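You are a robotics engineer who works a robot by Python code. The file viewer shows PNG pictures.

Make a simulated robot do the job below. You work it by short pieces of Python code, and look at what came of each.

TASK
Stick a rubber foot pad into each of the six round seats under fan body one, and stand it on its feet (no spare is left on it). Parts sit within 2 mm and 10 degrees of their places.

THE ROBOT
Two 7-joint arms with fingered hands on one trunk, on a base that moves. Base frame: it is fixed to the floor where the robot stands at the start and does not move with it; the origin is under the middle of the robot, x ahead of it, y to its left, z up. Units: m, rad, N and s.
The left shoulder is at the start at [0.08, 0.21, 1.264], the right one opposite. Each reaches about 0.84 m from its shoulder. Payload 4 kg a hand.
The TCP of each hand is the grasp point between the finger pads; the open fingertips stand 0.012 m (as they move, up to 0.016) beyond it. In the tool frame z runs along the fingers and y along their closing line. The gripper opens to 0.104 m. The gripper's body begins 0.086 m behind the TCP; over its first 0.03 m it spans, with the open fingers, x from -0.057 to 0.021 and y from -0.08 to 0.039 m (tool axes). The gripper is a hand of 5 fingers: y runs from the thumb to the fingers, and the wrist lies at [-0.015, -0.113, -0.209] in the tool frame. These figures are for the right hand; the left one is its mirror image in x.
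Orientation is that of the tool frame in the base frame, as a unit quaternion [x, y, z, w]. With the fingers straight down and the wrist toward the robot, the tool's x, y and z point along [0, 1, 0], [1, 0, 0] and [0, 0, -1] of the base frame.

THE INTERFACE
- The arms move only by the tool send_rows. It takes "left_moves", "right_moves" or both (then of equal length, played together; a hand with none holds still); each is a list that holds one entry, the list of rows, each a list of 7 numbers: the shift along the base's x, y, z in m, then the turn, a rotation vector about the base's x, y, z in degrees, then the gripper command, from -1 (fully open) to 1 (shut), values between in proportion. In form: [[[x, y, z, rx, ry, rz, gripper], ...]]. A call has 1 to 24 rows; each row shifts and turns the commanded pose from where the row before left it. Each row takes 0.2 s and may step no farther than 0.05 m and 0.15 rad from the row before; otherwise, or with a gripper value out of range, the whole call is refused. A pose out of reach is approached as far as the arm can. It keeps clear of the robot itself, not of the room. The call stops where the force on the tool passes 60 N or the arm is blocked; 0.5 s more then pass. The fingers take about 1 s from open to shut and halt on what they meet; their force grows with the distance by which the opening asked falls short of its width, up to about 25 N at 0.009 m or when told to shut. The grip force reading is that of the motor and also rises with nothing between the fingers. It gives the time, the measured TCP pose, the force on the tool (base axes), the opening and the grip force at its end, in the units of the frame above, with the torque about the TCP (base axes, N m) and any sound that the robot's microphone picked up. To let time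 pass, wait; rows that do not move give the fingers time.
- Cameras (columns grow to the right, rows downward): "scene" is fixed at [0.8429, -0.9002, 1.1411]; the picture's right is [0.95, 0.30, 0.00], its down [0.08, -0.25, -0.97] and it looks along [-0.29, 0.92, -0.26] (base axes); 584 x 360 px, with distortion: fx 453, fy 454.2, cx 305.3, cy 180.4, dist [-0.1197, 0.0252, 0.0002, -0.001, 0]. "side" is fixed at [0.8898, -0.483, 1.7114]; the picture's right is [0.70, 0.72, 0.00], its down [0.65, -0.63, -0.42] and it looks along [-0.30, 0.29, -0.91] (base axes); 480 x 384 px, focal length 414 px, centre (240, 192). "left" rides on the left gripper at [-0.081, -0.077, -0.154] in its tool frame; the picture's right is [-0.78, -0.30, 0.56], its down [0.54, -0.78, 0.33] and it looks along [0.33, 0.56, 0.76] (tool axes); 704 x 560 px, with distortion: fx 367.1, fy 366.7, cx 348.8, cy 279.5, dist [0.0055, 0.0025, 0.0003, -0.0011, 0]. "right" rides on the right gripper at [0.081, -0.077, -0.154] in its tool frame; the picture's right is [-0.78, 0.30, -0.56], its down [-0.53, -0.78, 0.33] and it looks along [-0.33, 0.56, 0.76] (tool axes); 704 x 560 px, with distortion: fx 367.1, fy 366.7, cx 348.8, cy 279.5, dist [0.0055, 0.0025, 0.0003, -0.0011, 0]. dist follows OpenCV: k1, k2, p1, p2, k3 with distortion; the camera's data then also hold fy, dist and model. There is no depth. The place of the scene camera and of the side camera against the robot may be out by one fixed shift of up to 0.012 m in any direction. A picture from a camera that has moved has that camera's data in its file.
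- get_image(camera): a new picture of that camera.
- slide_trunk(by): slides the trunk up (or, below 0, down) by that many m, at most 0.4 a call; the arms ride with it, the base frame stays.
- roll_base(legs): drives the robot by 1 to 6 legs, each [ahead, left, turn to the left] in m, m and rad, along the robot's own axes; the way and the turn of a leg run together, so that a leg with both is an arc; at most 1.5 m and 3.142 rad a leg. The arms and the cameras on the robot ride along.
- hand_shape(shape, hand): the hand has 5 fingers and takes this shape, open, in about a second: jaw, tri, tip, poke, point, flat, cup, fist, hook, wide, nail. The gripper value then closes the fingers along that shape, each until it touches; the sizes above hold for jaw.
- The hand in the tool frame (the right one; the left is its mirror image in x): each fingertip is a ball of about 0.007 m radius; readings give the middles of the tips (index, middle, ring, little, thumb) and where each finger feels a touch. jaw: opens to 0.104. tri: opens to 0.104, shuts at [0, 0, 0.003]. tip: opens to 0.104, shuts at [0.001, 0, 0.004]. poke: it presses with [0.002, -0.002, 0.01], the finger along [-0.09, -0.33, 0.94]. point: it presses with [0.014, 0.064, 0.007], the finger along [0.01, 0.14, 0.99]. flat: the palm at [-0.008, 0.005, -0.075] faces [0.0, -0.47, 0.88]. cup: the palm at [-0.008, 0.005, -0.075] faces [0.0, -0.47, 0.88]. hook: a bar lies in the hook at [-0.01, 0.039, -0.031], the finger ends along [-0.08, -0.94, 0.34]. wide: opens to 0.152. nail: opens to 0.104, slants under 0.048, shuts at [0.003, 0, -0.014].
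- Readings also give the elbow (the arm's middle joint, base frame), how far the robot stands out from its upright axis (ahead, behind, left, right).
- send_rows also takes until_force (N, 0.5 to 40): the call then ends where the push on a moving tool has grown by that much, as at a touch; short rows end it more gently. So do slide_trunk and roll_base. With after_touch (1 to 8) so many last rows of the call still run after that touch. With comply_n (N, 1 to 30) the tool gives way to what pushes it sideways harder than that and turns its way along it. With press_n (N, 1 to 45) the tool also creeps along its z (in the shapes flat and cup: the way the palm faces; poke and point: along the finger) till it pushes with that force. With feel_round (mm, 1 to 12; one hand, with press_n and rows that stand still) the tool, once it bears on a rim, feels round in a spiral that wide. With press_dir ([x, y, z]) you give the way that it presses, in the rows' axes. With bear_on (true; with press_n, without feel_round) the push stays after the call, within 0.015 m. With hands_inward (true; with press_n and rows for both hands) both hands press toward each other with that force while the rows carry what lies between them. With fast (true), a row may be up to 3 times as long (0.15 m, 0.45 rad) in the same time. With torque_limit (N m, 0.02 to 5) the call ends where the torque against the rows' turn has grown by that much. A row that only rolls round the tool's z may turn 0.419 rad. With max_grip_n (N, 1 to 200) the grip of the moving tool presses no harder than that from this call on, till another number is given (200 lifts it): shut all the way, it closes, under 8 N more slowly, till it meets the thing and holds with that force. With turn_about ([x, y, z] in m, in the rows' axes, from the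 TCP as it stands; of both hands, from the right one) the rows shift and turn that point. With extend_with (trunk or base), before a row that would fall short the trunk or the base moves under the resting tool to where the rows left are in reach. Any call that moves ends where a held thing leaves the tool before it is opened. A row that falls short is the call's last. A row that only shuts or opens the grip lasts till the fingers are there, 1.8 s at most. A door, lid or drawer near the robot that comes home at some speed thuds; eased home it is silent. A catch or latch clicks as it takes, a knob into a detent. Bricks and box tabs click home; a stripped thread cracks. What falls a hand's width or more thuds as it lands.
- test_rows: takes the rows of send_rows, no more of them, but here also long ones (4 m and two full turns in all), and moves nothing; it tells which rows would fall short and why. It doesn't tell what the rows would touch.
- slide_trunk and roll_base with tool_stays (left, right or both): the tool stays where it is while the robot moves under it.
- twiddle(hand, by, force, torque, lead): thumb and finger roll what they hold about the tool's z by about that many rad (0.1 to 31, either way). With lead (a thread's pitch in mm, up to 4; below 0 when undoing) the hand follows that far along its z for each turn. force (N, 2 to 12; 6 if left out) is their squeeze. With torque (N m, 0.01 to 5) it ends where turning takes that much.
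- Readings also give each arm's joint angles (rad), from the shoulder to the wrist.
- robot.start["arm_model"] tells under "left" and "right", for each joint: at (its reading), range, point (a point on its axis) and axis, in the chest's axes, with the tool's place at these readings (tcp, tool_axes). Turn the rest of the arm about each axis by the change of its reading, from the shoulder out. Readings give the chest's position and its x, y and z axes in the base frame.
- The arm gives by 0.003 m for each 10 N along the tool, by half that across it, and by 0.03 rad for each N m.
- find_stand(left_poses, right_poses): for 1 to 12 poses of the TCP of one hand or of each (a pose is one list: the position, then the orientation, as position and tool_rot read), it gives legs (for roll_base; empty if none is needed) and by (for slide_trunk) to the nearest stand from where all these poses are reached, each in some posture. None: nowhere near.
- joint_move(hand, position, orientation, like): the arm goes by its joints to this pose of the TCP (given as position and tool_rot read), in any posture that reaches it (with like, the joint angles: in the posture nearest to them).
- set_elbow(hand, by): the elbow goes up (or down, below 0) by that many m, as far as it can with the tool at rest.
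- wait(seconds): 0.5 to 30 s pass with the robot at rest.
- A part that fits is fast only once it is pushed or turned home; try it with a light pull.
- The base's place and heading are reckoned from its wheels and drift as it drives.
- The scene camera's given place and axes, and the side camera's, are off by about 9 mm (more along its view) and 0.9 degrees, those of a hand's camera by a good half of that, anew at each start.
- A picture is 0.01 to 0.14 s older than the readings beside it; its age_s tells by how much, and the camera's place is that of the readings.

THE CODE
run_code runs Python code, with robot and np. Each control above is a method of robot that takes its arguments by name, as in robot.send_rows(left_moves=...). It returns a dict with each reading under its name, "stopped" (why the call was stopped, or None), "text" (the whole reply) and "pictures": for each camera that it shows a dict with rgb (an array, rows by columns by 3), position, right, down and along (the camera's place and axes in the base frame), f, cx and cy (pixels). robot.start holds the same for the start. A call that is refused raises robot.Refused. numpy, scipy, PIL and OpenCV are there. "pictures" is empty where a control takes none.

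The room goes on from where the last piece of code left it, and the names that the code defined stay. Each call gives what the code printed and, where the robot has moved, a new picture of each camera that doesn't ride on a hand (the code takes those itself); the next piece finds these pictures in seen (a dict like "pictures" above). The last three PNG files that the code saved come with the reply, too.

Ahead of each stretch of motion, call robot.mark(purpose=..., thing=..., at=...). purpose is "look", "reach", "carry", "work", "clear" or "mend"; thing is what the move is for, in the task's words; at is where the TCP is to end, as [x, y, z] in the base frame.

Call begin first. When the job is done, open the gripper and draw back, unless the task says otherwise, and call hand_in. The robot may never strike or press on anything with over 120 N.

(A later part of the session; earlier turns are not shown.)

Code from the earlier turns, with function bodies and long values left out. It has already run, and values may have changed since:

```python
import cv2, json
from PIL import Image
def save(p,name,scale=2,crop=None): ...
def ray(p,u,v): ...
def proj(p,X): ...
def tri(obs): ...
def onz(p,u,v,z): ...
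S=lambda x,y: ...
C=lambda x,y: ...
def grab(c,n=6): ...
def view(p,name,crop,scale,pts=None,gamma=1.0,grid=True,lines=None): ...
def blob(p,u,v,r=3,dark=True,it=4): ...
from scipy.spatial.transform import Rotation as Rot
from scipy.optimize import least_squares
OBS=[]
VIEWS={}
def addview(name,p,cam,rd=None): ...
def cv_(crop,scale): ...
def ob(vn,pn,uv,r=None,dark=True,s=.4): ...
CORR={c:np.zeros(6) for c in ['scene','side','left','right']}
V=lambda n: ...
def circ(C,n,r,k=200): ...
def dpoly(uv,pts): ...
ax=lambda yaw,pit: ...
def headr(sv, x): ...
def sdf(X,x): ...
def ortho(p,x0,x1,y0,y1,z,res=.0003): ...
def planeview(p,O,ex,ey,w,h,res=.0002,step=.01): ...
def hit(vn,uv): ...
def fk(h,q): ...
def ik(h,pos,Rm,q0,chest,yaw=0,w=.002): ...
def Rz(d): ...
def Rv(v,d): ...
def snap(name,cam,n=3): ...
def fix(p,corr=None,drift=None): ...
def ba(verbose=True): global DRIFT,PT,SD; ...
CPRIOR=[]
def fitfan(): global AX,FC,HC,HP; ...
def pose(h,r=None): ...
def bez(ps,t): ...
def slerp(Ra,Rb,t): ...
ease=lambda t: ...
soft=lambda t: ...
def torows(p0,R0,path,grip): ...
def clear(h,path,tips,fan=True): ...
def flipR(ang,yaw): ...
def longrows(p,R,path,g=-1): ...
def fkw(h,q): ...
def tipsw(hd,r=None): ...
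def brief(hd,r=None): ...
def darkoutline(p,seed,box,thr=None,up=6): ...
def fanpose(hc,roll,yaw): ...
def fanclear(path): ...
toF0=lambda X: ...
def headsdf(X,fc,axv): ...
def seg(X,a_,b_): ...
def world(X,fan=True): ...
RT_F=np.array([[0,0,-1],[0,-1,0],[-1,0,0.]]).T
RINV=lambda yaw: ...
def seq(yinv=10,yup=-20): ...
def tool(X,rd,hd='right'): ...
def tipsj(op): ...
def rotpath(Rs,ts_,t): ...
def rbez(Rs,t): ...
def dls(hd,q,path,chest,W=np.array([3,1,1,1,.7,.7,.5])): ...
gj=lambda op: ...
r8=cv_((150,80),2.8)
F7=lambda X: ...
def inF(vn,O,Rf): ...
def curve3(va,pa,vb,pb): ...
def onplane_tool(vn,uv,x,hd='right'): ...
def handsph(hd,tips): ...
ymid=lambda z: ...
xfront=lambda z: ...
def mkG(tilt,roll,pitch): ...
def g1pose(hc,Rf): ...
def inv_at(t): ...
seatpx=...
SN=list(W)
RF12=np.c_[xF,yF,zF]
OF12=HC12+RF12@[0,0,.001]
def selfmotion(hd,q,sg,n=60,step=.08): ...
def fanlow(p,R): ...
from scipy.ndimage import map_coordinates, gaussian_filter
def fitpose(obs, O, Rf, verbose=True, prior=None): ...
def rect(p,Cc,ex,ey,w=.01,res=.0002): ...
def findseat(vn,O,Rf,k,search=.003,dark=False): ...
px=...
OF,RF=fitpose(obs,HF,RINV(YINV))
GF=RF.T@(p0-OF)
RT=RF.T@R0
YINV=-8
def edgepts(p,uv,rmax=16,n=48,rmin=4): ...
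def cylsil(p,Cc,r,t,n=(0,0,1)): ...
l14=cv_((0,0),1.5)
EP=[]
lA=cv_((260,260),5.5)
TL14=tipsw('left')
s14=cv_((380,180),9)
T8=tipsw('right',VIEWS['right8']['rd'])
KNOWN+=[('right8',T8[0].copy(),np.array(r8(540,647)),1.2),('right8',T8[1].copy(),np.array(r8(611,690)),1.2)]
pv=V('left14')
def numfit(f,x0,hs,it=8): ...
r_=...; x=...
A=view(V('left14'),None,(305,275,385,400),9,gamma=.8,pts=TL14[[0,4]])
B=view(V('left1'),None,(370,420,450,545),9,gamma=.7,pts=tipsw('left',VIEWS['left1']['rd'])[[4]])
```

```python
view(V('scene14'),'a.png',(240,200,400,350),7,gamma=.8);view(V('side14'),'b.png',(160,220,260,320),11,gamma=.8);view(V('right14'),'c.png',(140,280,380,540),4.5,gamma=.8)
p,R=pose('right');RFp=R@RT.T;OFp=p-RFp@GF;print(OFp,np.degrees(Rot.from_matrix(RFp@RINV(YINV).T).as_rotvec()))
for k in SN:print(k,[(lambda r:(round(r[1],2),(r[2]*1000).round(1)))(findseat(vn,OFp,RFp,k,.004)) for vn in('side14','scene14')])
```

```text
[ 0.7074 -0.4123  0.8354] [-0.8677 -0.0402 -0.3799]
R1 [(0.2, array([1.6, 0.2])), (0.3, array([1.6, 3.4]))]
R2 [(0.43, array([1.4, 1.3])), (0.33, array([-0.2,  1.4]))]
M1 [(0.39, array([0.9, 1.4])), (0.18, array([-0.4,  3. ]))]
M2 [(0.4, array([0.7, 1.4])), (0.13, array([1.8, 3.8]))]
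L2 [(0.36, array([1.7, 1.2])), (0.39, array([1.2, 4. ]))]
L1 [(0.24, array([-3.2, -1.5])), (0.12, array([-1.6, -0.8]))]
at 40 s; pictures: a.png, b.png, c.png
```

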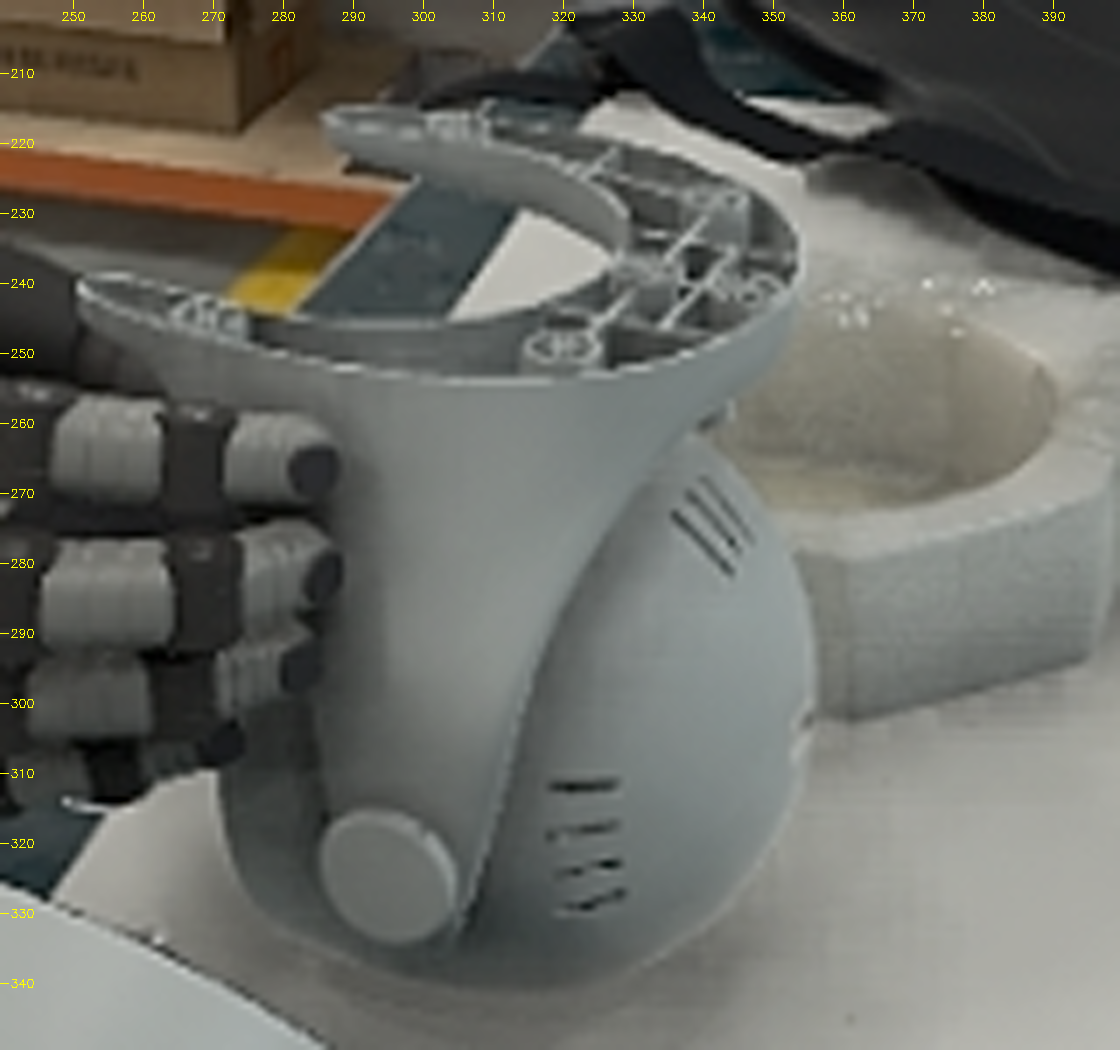

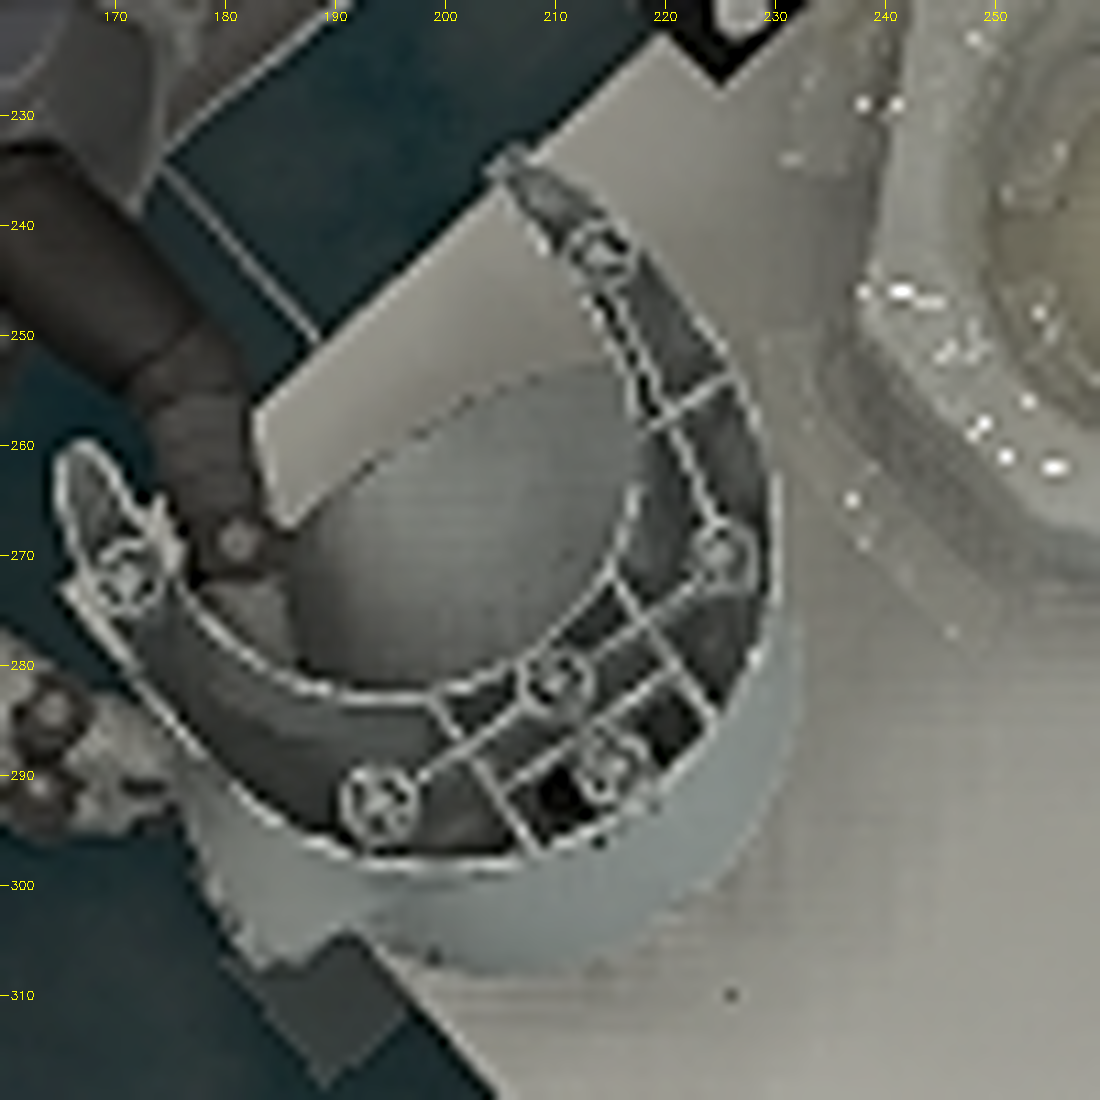

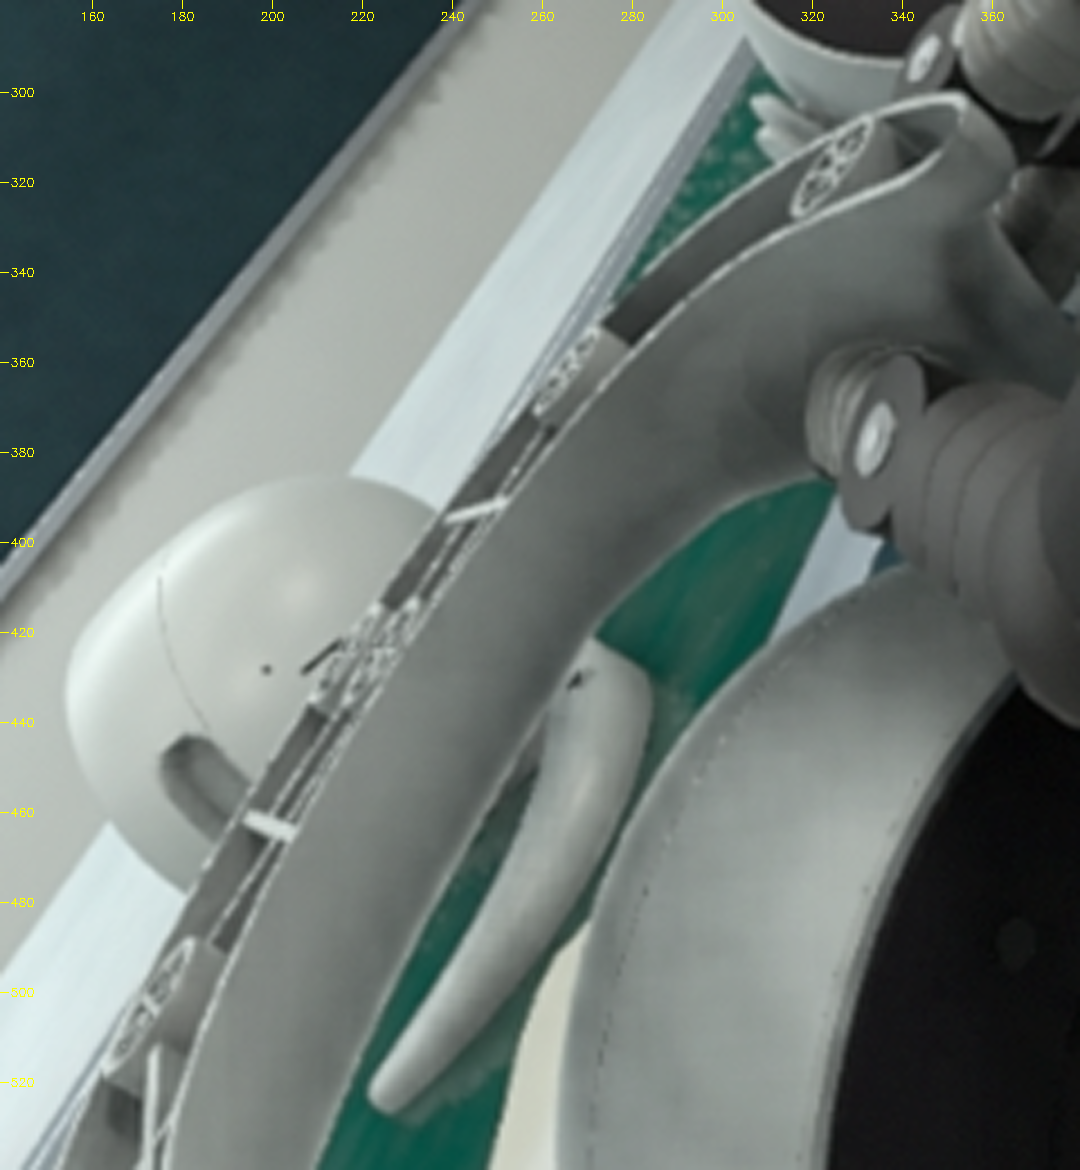

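```python
sC14=cv_((140,280),4.5)
px14={'R1':[(209,315),(128,576),(833,166)],'R2':[(562,346),(378,803),(566,371)],'M1':[(645,272),(556,681),(383,648)],'M2':[(749,287),(611,765),(349,657)],'L2':[(715,202),(722,555),(149,1003)],'L1':[(459,124),(602,250),None]}
SOBS={12:[],13:[],14:[]}
for n,pxs,cvs in [(12,seatpx,[cv_((250,205),9),cv_((145,230),12),cv_((130,290),4.5)]),(13,px,[cv_((240,200),7),cv_((160,220),11),cv_((100,260),3)]),(14,px14,[cv_((240,200),7),cv_((160,220),11),sC14])]:
    for k,q in pxs.items():
        for cam,cf,qq,sg in zip(['scene','side','right'],cvs,q,[.4,.4,1.5]):
            if qq: SOBS[n].append((cam+str(n),k,*cf(*qq),sg))
def mkseat(x): return {'R1':np.array([x[0],-x[1],-.084]),'L1':np.array([x[0],x[1],-.084]),'R2':np.array([-.0237,-x[2],-.084]),'L2':np.array([-.0237,x[2],-.084]),'M1':np.array([x[3],0,-.084]),'M2':np.array([x[4],0,-.084])}
init={12:(OF12,RF12),13:(OF,RF),14:(OFp,RFp)};VC={o[0]:V(o[0]) for n in SOBS for o in SOBS[n]}
def res(x):
    S_=mkseat(x);out=[]
    for i,n in enumerate(SOBS):
        y=x[5+6*i:11+6*i];R_=Rot.from_rotvec(y[3:]).as_matrix()@init[n][1]
        for vn,k,u,v,sg in SOBS[n]:out.append((proj(VC[vn],init[n][0]+y[:3]+R_@S_[k])[0]-[u,v])/sg)
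    return np.concatenate(out)
s=least_squares(res,np.r_[.033,.049,.036,-.024,-.042,np.zeros(18)],x_scale=.001,loss='soft_l1');print(s.x[:5],s.fun.std());SEAT=mkseat(s.x)
POSE={}
for i,n in enumerate(SOBS):
    y=s.x[5+6*i:11+6*i];POSE[n]=(init[n][0]+y[:3],Rot.from_rotvec(y[3:]).as_matrix()@init[n][1])
    p,R=pose('right',VIEWS['right%d'%n]['rd']);print(n,POSE[n][0],'TCP in F',(p-POSE[n][0])@POSE[n][1],'tool rot in F',np.degrees(Rot.from_matrix(POSE[n][1].T@R@RT_F.T).as_rotvec()))
OF,RF=POSE[14];print('tilt',np.degrees(Rot.from_matrix(RF@RINV(YINV).T).as_rotvec()))
for k in SN:print(k,OF+RF@SEAT[k])
# head centre from its outline
sA=cv_((240,200),7);sB=cv_((160,220),11)
rays=[ray(V('scene14'),*sA(*q)) for q in [(815,670),(800,560),(760,490),(790,800),(720,905),(620,975),(520,992)]]+[ray(V('side14'),*sB(*q)) for q in [(800,680),(770,800),(690,900),(580,955),(470,968)]]
s=least_squares(lambda x:[np.linalg.norm(np.cross(x-o,r))-.0547 for o,r in rays],OF,x_scale=.001);print('head centre',s.x,(s.fun*1000).round(1),'in F',(s.x-OF)@RF)
```

```text
[ 0.0329  0.0492  0.0357 -0.0244 -0.042 ] 1.128345248556022
12 [ 0.665  -0.4187  0.8348] TCP in F [ 0.0136 -0.0533 -0.0621] tool rot in F [ 5.4952  0.3792 -7.4486]
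13 [ 0.708  -0.411   0.8429] TCP in F [ 0.0138 -0.0537 -0.0624] tool rot in F [ 6.8063 -1.5804 -3.0141]
14 [ 0.7053 -0.4103  0.8372] TCP in F [ 0.014  -0.0549 -0.0612] tool rot in F [ 7.7102 -3.0573 -2.1022]
tilt [ 0.1795  1.1938 -0.2034]
R1 [ 0.6675 -0.4546  0.9219]
R2 [ 0.7254 -0.4493  0.9207]
M1 [ 0.7312 -0.414   0.9207]
M2 [ 0.7486 -0.4165  0.9203]
L2 [ 0.7356 -0.3785  0.9207]
L1 [ 0.6815 -0.3571  0.9219]
head centre [ 0.7064 -0.4094  0.8373] [ 0.   1.3  1.1 -0.1  0.2  1.1  0.6 -0.6 -0.6 -0.8 -1.1 -0. ] in F [-0.001   0.001  -0.0001]
at 40 s; pictures: none, as the robot has not moved
```

```python
PINCH=np.array([-.0032,-.0004,-.0074])
pl,Rl=pose('left');p0,R0=pose('right')
pt=PT['p0']-Rl@PINCH
fr=[.25,.55,.8,.94,1]
lrows=torows(pl,Rl,[(pl+(pt-pl)*np.array([min(1,f*1.5)]*2+[f]),Rl) for f in fr],[gj(o) for o in(.018,.015,.013,.013,.013)])
rrows=torows(p0,R0,[(p0+[0,0,-.0042*f],R0) for f in fr],1)
LAST=robot.send_rows(left_moves=[lrows],right_moves=[rrows]);brief('right');brief('left');print('err',pose('left')[0]-pt)
snap('left15','left',3);snap('scene15','scene',4);snap('right15','right',1)
T_=tipsw('left')[[0,4]]
view(V('left15'),'a.png',(300,280,420,410),9,gamma=.7,pts=np.r_[T_,[PT['p0'],PT['p1']]]);view(V('scene15'),'b.png',(400,225,470,275),18,gamma=.8,pts=np.r_[T_,[PT['p0']]])
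```

```text
t 40.8 stop None {'position': [0.6846, -0.4613, 0.8959], 'tool_rot': [0.696, 0.01, 0.713, 0.084], 'wrist_force': [-0.2, -1.1, -0.6], 'ft_torque': [-0.12, 0.03, 0.02], 'opening': 0.0113, 'grip_force': 25.0, 'fingertips': [[0.0051, 0.0119, 0.003], [-0.0122, 0.0119, 0.0029], [-0.0273, 0.0109, -0.0008], [-0.0421, 0.0102, -0.0116], [0.0016, -0.0115, 0.0019]], 'touch': [[0.0066, 0.0081, 0.0034], [-0.0119, 0.0073, 0.0034], [-0.0276, 0.006, 0.0013], None, [0.0004, -0.0068, 0.0024]], 'joint angles': [-1.482, -0.267, 0.559, 1.318, 1.649, 1.648, 0.384], "joints allow a turn about the tool's z of": [4.363, -6.283]} {}
t 40.8 stop None {'position': [0.8538, -0.1622, 0.7988], 'tool_rot': [0.605, 0.796, 0.001, 0.002], 'wrist_force': [-0.5, 0.4, 0.4], 'ft_torque': [-0.02, 0.0, 0.0], 'opening': 0.0121, 'grip_force': 0.0, 'fingertips': [[-0.0031, 0.0151, -0.0128], [0.009, -0.0043, -0.047], [0.0245, -0.0076, -0.0559], [0.0365, -0.008, -0.0621], [-0.0023, -0.0137, -0.0142]], 'joint angles': [-0.312, 0.518, -0.059, 1.033, -0.4, -1.049, 0.766], "joints allow a turn about the tool's z of": [1.92, -1.047]} {}
err [-0.     -0.0009 -0.0001]
at 41 s; pictures: scene, side, a.png, b.png
```

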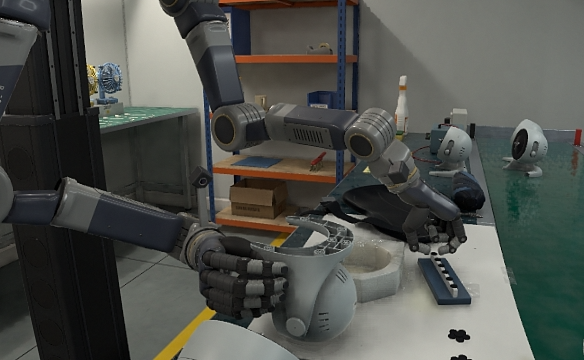

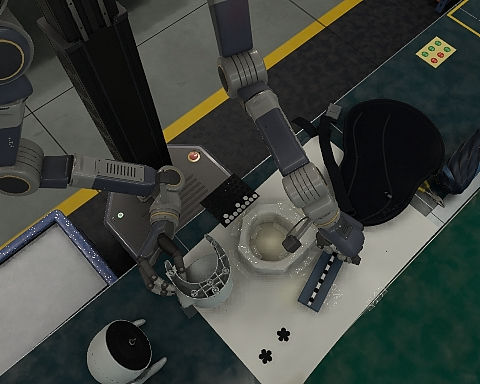

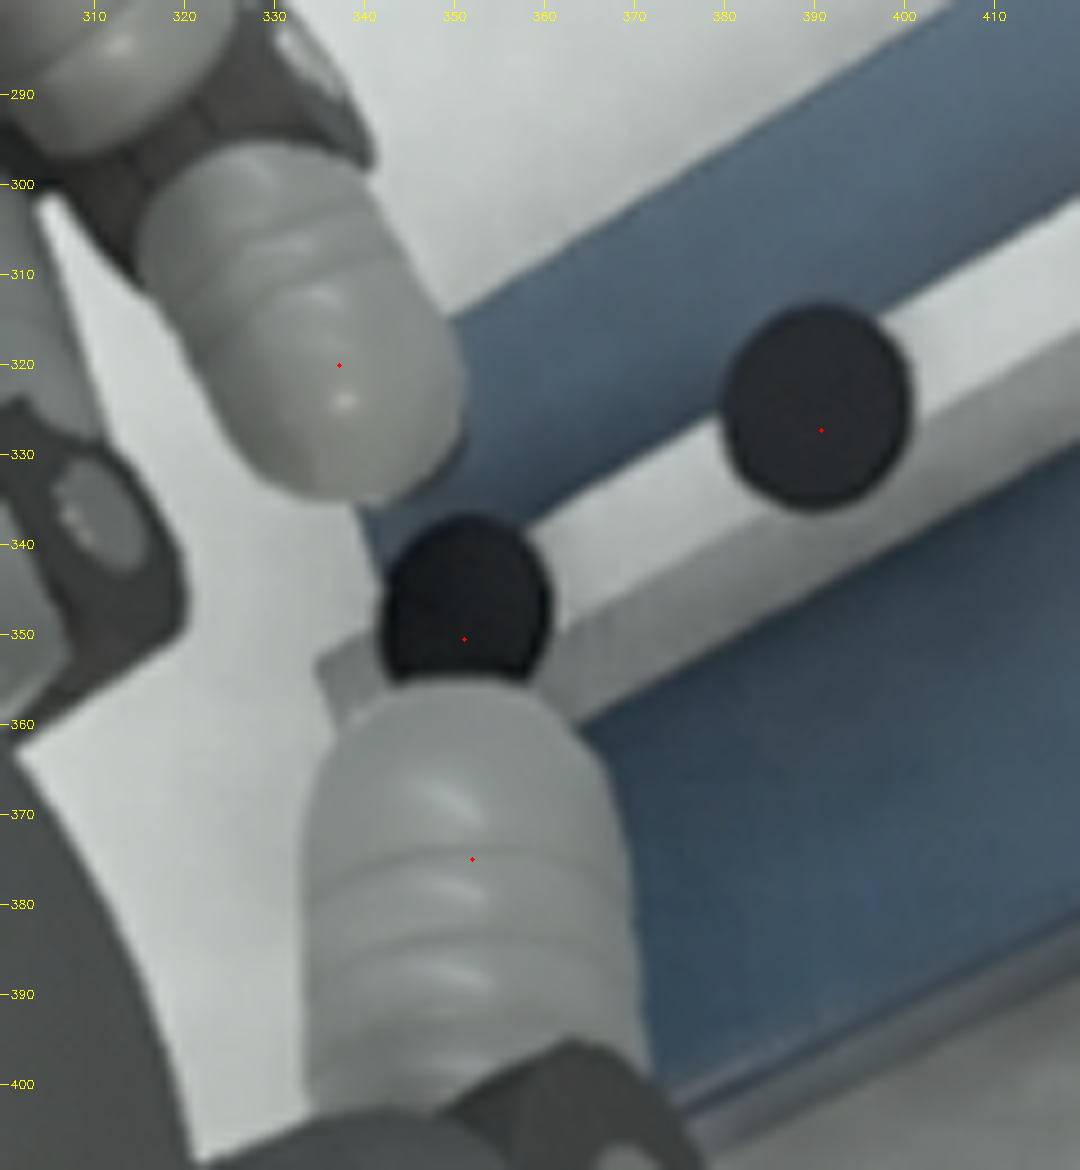

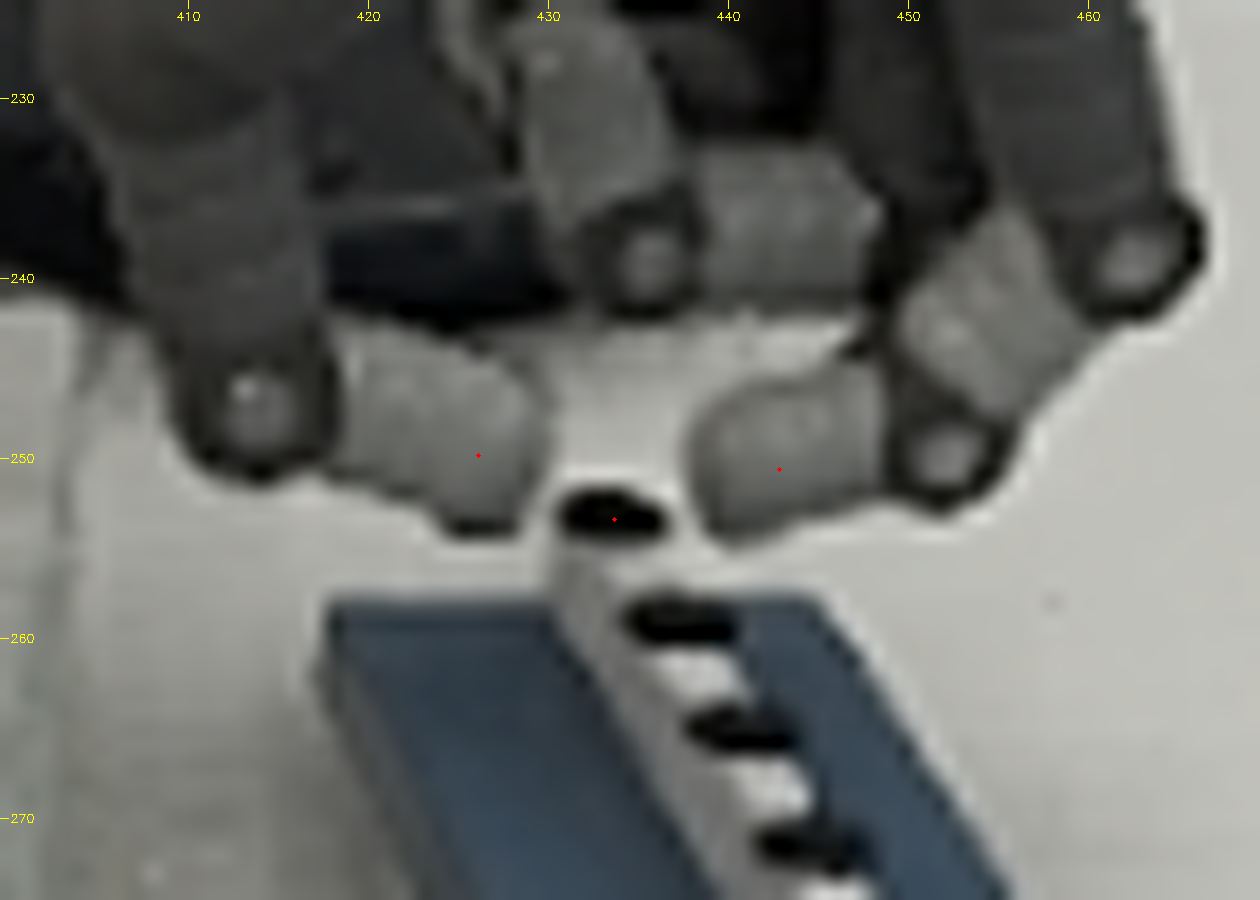

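```python
PR,PTH=.00533,.0015
def padfit(vn,ids,verbose=True):
    # shift of the hand's camera that makes the rail's pads match the picture
    pv=V(vn);E=[]
    for i in ids:
        uv=proj(pv,PT['p%d'%i])[0];uv=blob(VIEWS[vn],*uv,r=11);E.append(edgepts(VIEWS[vn],uv,21)[:,:2])
    x,r_=numfit(lambda x:np.concatenate([dpoly(cylsil(pv,PT['p%d'%i]+x,PR,PTH),e) for i,e in zip(ids,E)]),np.zeros(3),[1e-4]*3)
    if verbose:print('world shift seen by hand',x*1000,'rms',r_.std().round(2))
    return x
x=padfit('left15',[0,1,2,3,4,5]);print('pad0 in tool',tool(PT['p0']+x,LAST,'left'))
x=padfit('left15',[0,1,2]);print('pad0 in tool',tool(PT['p0']+x,LAST,'left'))
x=padfit('left14',[0,1,2,3,4,5])
lB=cv_((300,280),9);sD=cv_((400,225),18)
for n,a_,b_ in [('index ball',lB(350,382),sD(768,453)),('thumb ball',lB(463,842),sD(466,438))]:
    X,e=tri([(V('left15'),*a_),(V('scene15'),*b_)]);print(n,tool(X,LAST,'left'),e)
X,e=tri([(V('left15'),*lB(467,617)),(V('scene15'),*sD(612,515))]);print('pad',tool(X,LAST,'left'),e)
```

```text
world shift seen by hand [ 1.4584  0.3819 -0.5695] rms 0.64
pad0 in tool [-0.0023  0.0014 -0.0069]
world shift seen by hand [ 1.6268  0.5594 -0.947 ] rms 0.84
pad0 in tool [-0.0022  0.0016 -0.0065]
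world shift seen by hand [0.0467 0.0611 0.002 ] rms 0.14
index ball [-0.0044  0.0131 -0.0148] [0.0004, 0.0004]
thumb ball [-0.0035 -0.0146 -0.0167] [0.0008, 0.0008]
pad [-0.0035 -0.0002 -0.0086] [0.0005, 0.0005]
at 41 s; pictures: none, as the robot has not moved
```

```python
LAST=robot.send_rows(left_moves=[[[0,0,.0008,0,0,0,gj(.013)],[0,0,0,0,0,0,1]]],max_grip_n=5);brief('left');print(LAST['right_grip_force'])
snap('left16','left',3);snap('scene16','scene',4)
T_=tipsw('left')[[0,4]]
view(V('left16'),'a.png',(300,280,420,410),9,gamma=.7,pts=np.r_[T_,[PT['p0'],PT['p1']]]);view(V('scene16'),'b.png',(400,225,470,275),18,gamma=.8,pts=np.r_[T_,[PT['p0']]])
```

```text
t 43.2 stop None {'position': [0.8524, -0.1616, 0.799], 'tool_rot': [0.605, 0.796, 0.002, 0.002], 'wrist_force': [0.9, 0.0, 1.8], 'ft_torque': [0.01, -0.03, -0.01], 'opening': 0.0, 'grip_force': 5.3, 'fingertips': [[-0.0044, 0.0059, -0.0153], [0.0078, -0.0042, -0.0528], [0.0253, -0.0063, -0.0614], [0.0359, -0.0073, -0.0663], [-0.0037, -0.0052, -0.0167]], 'joint angles': [-0.311, 0.517, -0.059, 1.038, -0.4, -1.049, 0.764], "joints allow a turn about the tool's z of": [1.92, -1.047]} {}
24.8
at 43 s; pictures: scene, side, a.png, b.png
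```

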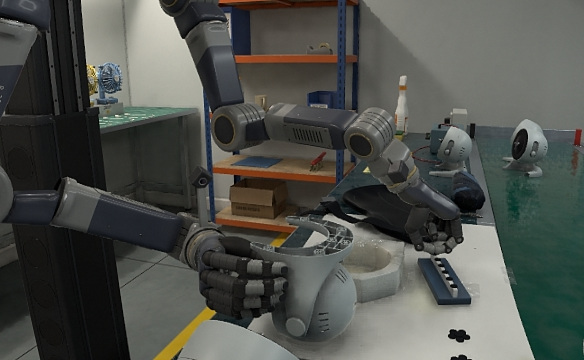

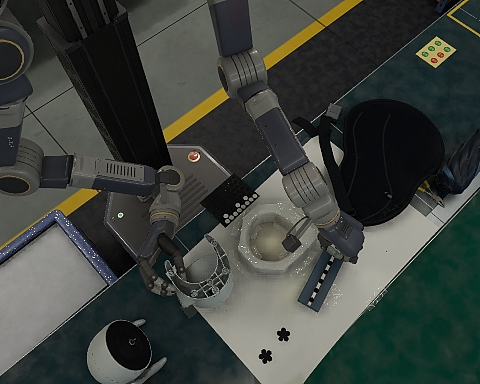

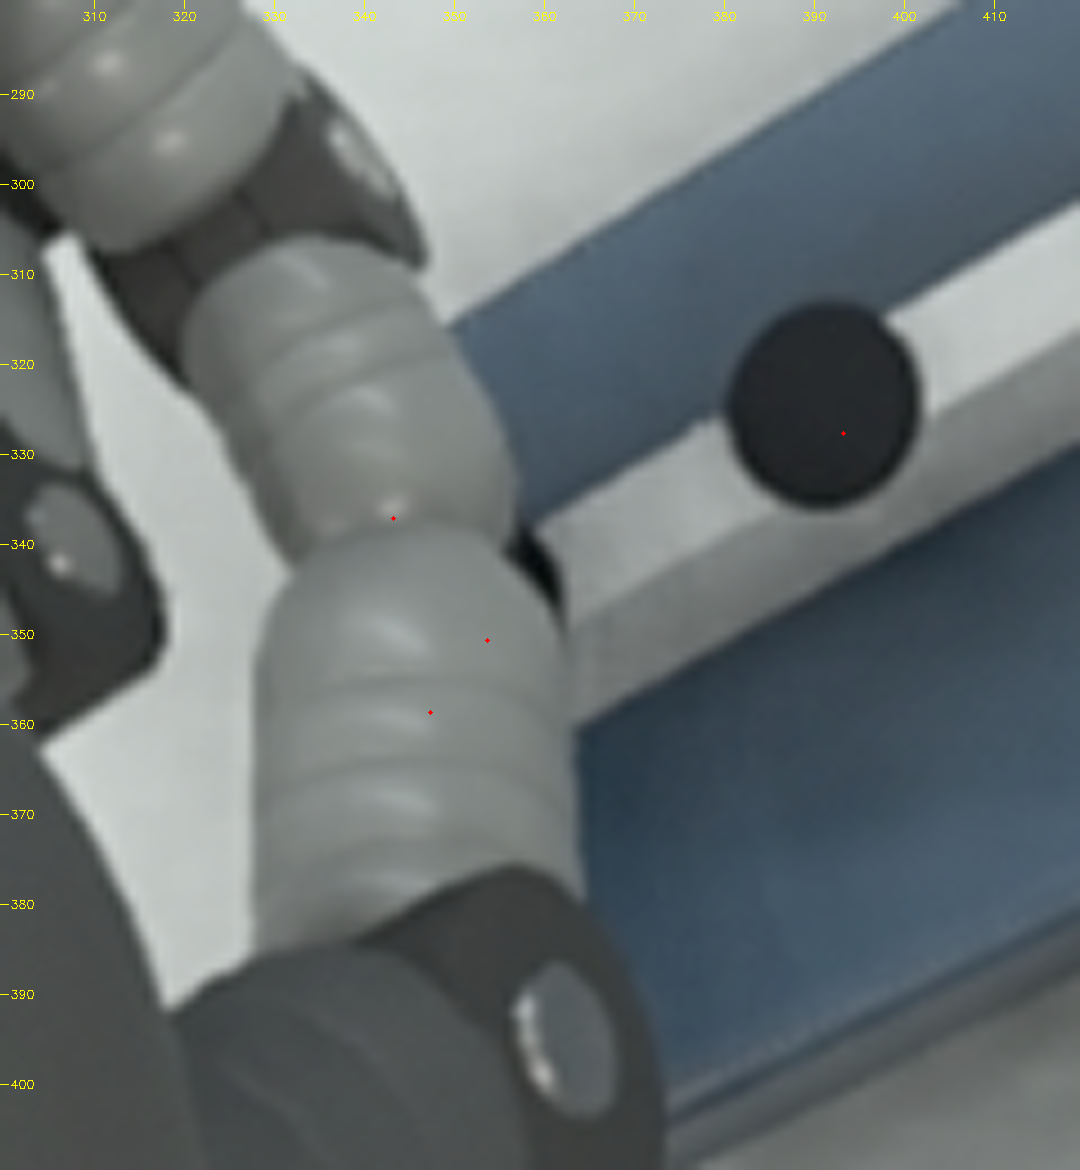

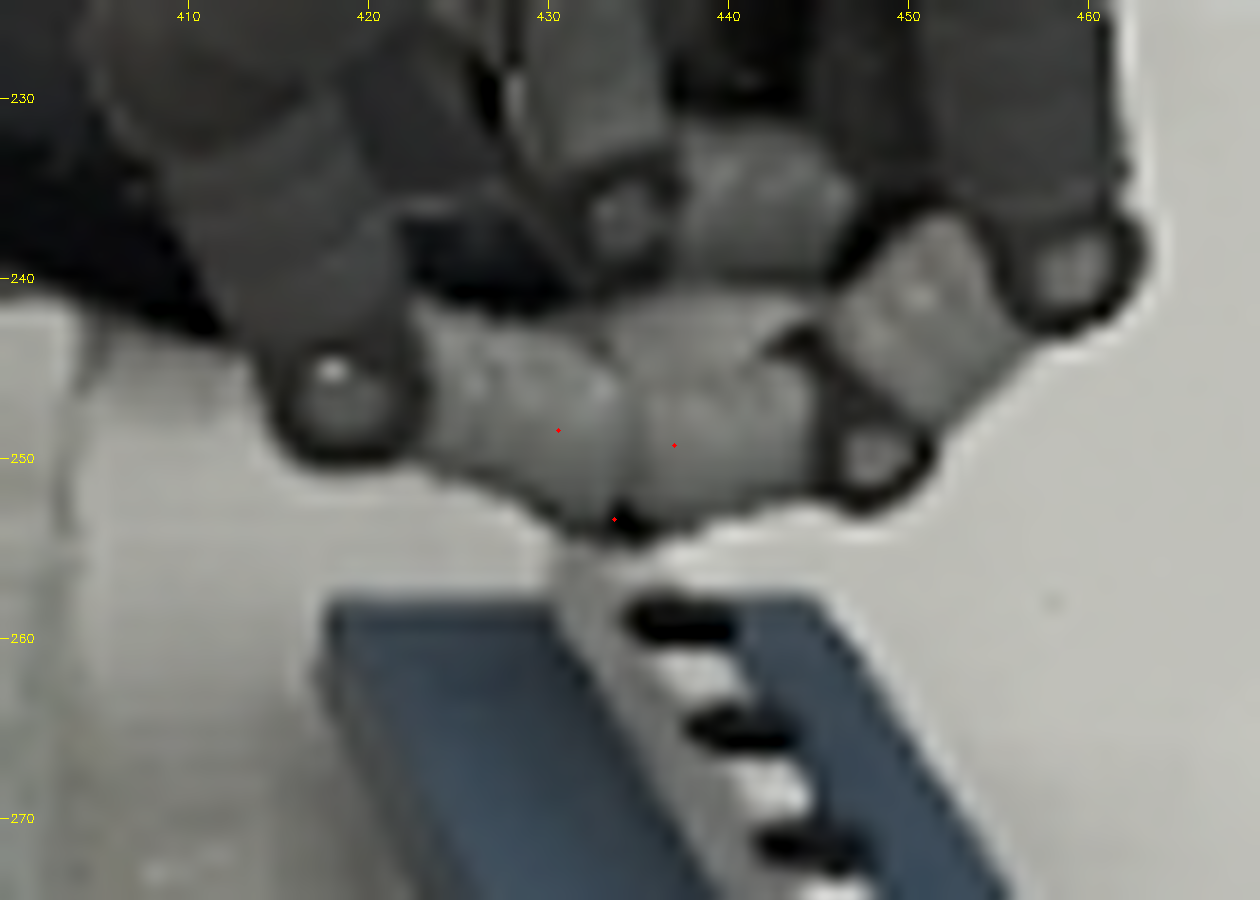

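```python
print('\n'.join(l for l in LAST['text'].splitlines() if l.startswith('left') or 'touch' in l))
r=robot.wait(seconds=.8);print('\n'.join(l for l in r['text'].splitlines() if 'force' in l or 'touch' in l or 'tips' in l or 'position' in l or 'torque' in l))
LAST=r
snap('side16','side',4)
A=view(V('scene15'),None,(415,238,455,262),18,gamma=.6,grid=False);B=view(V('scene16'),None,(415,238,455,262),18,gamma=.6,grid=False)
Image.fromarray(np.vstack([A,B])).save('a.png')
view(V('side16'),'b.png',(305,225,365,285),14,gamma=.7)
x=padfit('left16',[1,2,3,4,5]);print('pad0 in tool',tool(PT['p0']+x,VIEWS['left16']['rd'],'left'))
x=padfit('left15',[1,2,3,4,5]);print('pad0 in tool',tool(PT['p0']+x,VIEWS['left15']['rd'],'left'))
```

```text
left_position: [0.8524, -0.1616, 0.799]
left_tool_rot: [0.605, 0.796, 0.002, 0.002]
left_wrist_force: [0.9, 0.0, 1.8]
left_ft_torque: [0.01, -0.03, -0.01]
left_opening: 0.0
left_grip_force: 5.3
left_shape: nail
left_fingertips: [[-0.0044, 0.0059, -0.0153], [0.0078, -0.0042, -0.0528], [0.0253, -0.0063, -0.0614], [0.0359, -0.0073, -0.0663], [-0.0037, -0.0052, -0.0167]]
left_joint angles: [-0.311, 0.517, -0.059, 1.038, -0.4, -1.049, 0.764]
left_elbow: [0.4555, -0.066, 0.9933]
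right_touch: [[0.0057, 0.0084, 0.0033], [-0.0125, 0.0068, 0.0028], [-0.0268, 0.0061, 0.0015], -, [0.002, -0.0077, 0.0022]]
left joints allow a turn about the tool's z of: [1.92, -1.047]
left_position: [0.8524, -0.1616, 0.7989]
left_wrist_force: [1.0, 0.0, 2.7]
left_mean force: [1.11, -0.17, 2.99]
left_ft_torque: [-0.01, 0.03, 0.01]
left_grip_force: 5.0
left_fingertips: [[-0.0044, 0.0059, -0.0153], [0.0083, -0.0026, -0.0574], [0.0247, -0.0056, -0.0644], [0.0373, -0.0057, -0.0693], [-0.0037, -0.0052, -0.0167]]
right_position: [0.6845, -0.4613, 0.8959]
right_wrist_force: [0.5, 0.1, -1.2]
right_mean force: [-0.24, -0.47, -0.98]
right_ft_torque: [-0.1, -0.01, 0.0]
right_grip_force: 25.1
right_fingertips: [[0.0051, 0.0119, 0.003], [-0.0122, 0.0119, 0.0029], [-0.0273, 0.0109, -0.0008], [-0.0421, 0.0102, -0.0116], [0.0016, -0.0115, 0.0019]]
right_touch: [[0.0053, 0.008, 0.0035], [-0.0118, 0.0074, 0.0036], [-0.0263, 0.0056, 0.002], -, [0.0014, -0.0071, 0.0018]]
chest position: [0.2539, -0.2364, 1.265]
world shift seen by hand [ 1.8877  1.011  -0.1118] rms 0.15
pad0 in tool [-0.0028  0.0031 -0.0072]
world shift seen by hand [ 1.4214  0.3792 -0.5002] rms 0.12
pad0 in tool [-0.0023  0.0013 -0.007 ]
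at 44 s; pictures: scene, side, a.png, b.png
```

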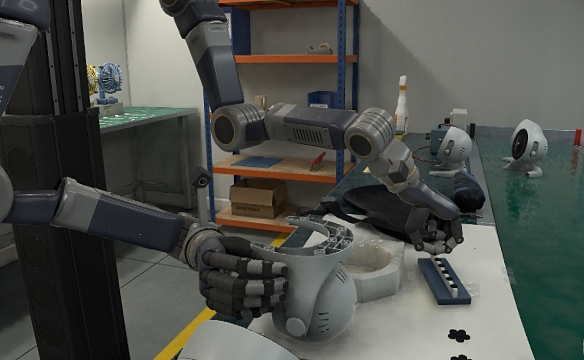

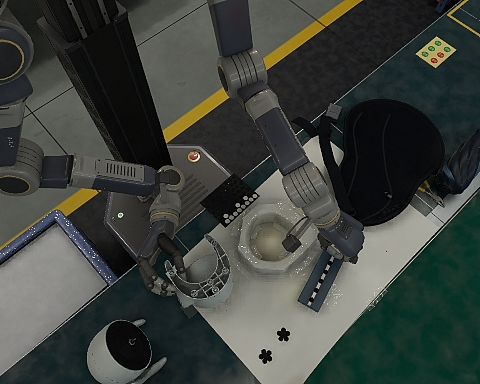

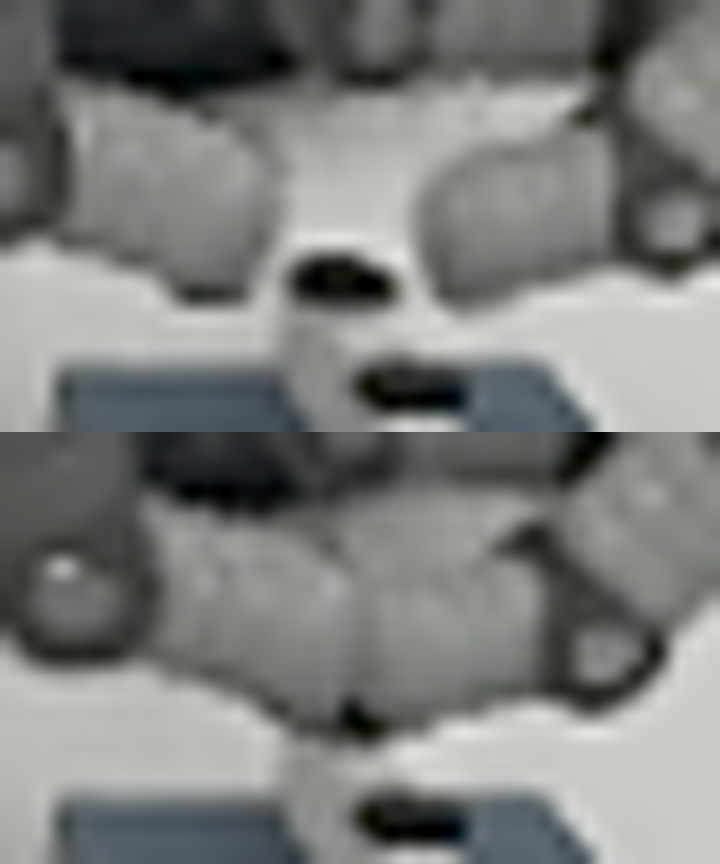

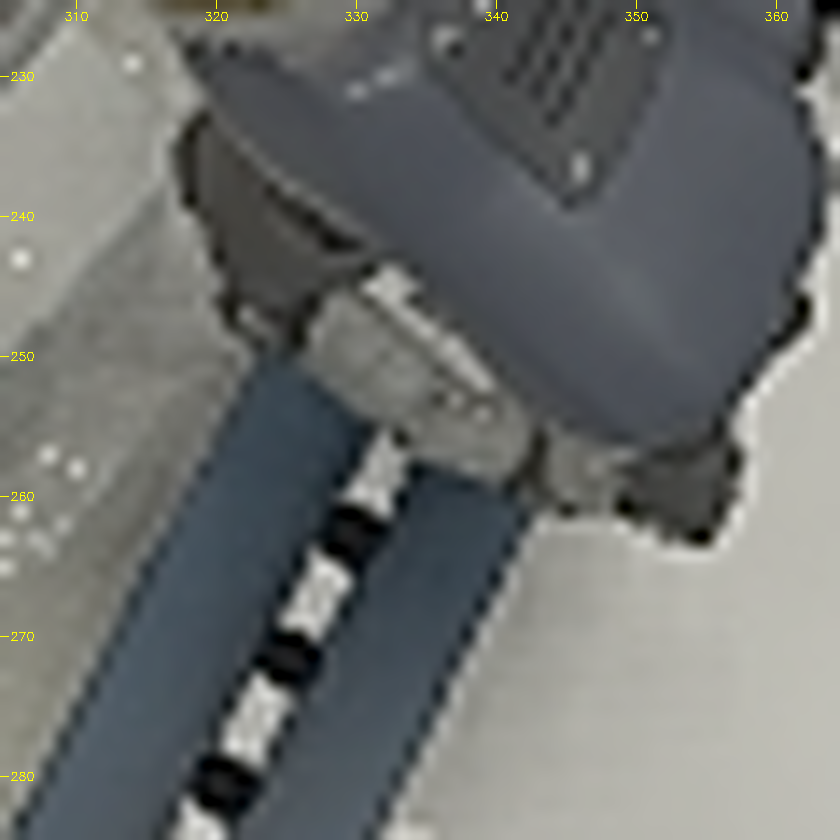

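```python
robot.mark(purpose="mend",thing="rubber foot pad 1",at=(PT['p0']+[0,0,-.0106]).tolist())
pl,Rl=pose('left');dlt=Rl@np.array([0,.0022,0])
rows=[[0,0,.0015,0,0,0,gj(.008)],[*(dlt*.5),0,0,0,gj(.016)],[*(dlt*.5+[0,0,-.002]),0,0,0,gj(.016)],[0,0,-.003,0,0,0,gj(.016)]]
LAST=robot.send_rows(left_moves=[[list(map(float,r)) for r in rows]]);brief('left')
snap('left17','left',2);snap('scene17','scene',3)
x=padfit('left17',[1,2,3,4,5]);print('pad0 in tool',tool(PT['p0']+x,LAST,'left'))
T_=tipsw('left')[[0,4]]
view(V('left17'),'a.png',(300,280,420,410),8,gamma=.7,lines=[circ(PT['p0']+x,[0,0,1],PR)]);view(V('scene17'),'b.png',(400,225,470,275),14,gamma=.8,pts=np.r_[T_,[PT['p0']]])
```

```text
t 45.9 stop None {'position': [0.8554, -0.162, 0.7955], 'tool_rot': [0.605, 0.796, 0.001, 0.002], 'wrist_force': [0.0, -0.5, 0.2], 'ft_torque': [0.0, 0.01, 0.0], 'opening': 0.0161, 'grip_force': 0.1, 'fingertips': [[-0.0033, 0.0148, -0.0143], [0.0079, -0.0041, -0.0469], [0.0247, -0.0076, -0.0541], [0.0352, -0.007, -0.0614], [-0.0028, -0.0162, -0.0151]], 'joint angles': [-0.309, 0.524, -0.059, 1.018, -0.401, -1.037, 0.766], "joints allow a turn about the tool's z of": [1.745, -1.047]} {}
world shift seen by hand [3.1485 0.8455 0.6771] rms 0.17
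pad0 in tool [-0.0021  0.0015 -0.0115]
at 46 s; pictures: scene, side, a.png, b.png
```

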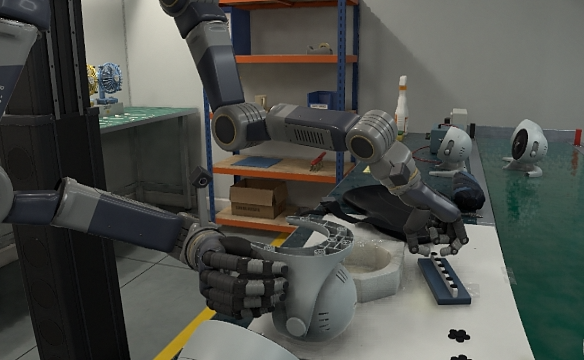

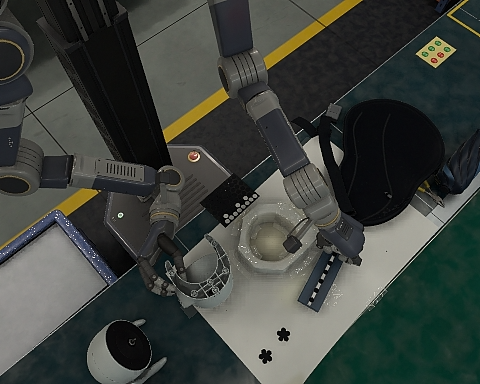

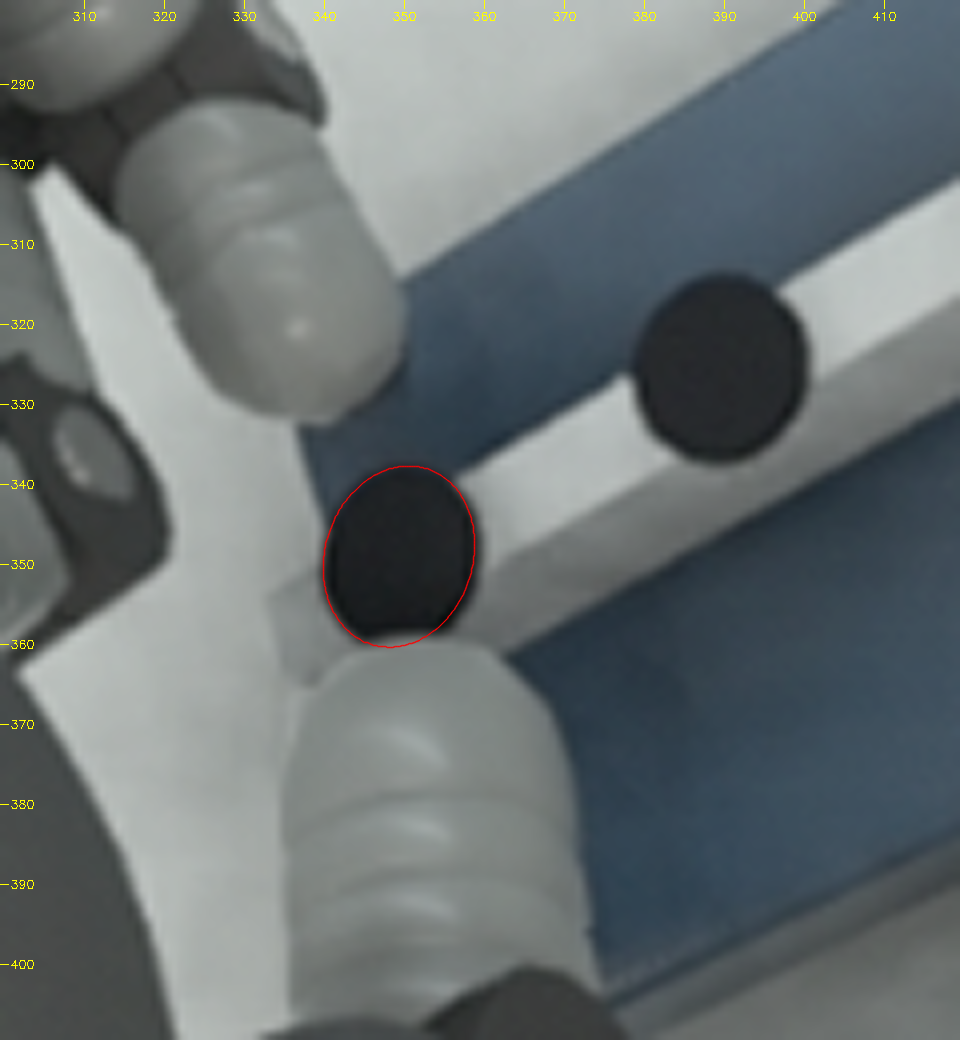

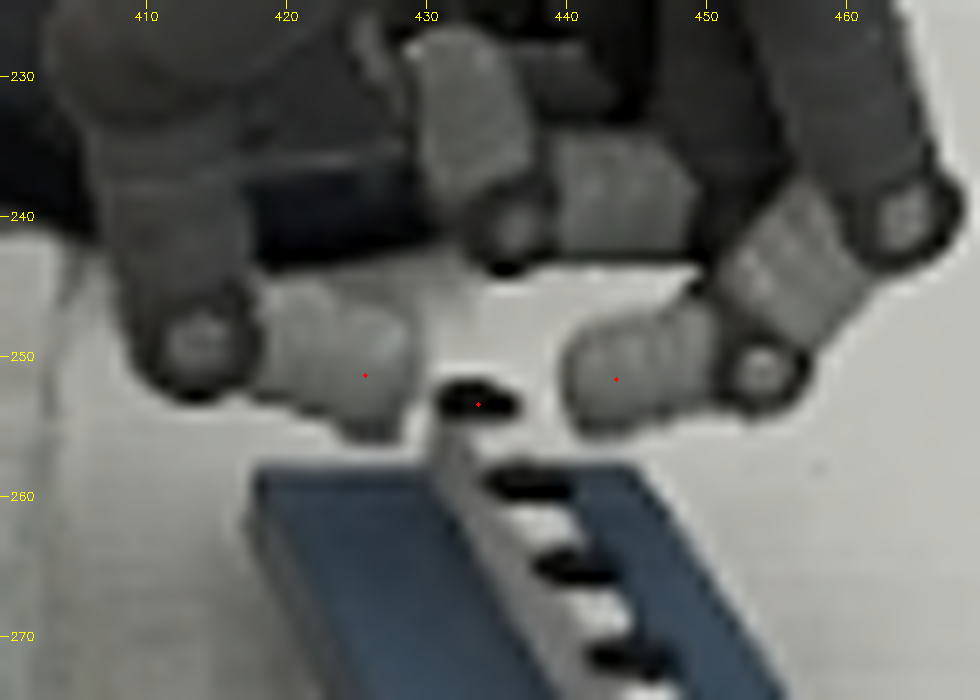

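```python
LAST=robot.send_rows(left_moves=[[[0,0,0,0,0,0,1]]],max_grip_n=3);brief('left')
snap('left18','left',2);snap('scene18','scene',3)
T_=tipsw('left')[[0,4]]
view(V('left18'),'a.png',(300,280,420,410),8,gamma=.7,lines=[circ(PT['p0']+x,[0,0,1],PR)]);view(V('scene18'),'b.png',(400,225,470,275),14,gamma=.8,pts=np.r_[T_,[PT['p0']]])
```

```text
t 47.2 stop None {'position': [0.8559, -0.1622, 0.7958], 'tool_rot': [0.605, 0.796, 0.001, 0.002], 'wrist_force': [1.0, 1.1, 2.5], 'mean force': [0.62, -0.1, 0.88], 'ft_torque': [0.0, 0.03, 0.03], 'opening': 0.0054, 'grip_force': 2.6, 'fingertips': [[-0.0039, 0.0074, -0.0126], [0.008, -0.005, -0.0522], [0.0246, -0.0061, -0.0594], [0.0361, -0.0087, -0.0653], [-0.0025, -0.0125, -0.0141]], 'touch': [[-0.0025, 0.0034, -0.0101], None, None, None, [-0.0025, -0.0074, -0.01]], 'joint angles': [-0.309, 0.525, -0.059, 1.018, -0.4, -1.038, 0.766], "joints allow a turn about the tool's z of": [1.745, -1.047]} {}
at 47 s; pictures: scene, side, a.png, b.png
```

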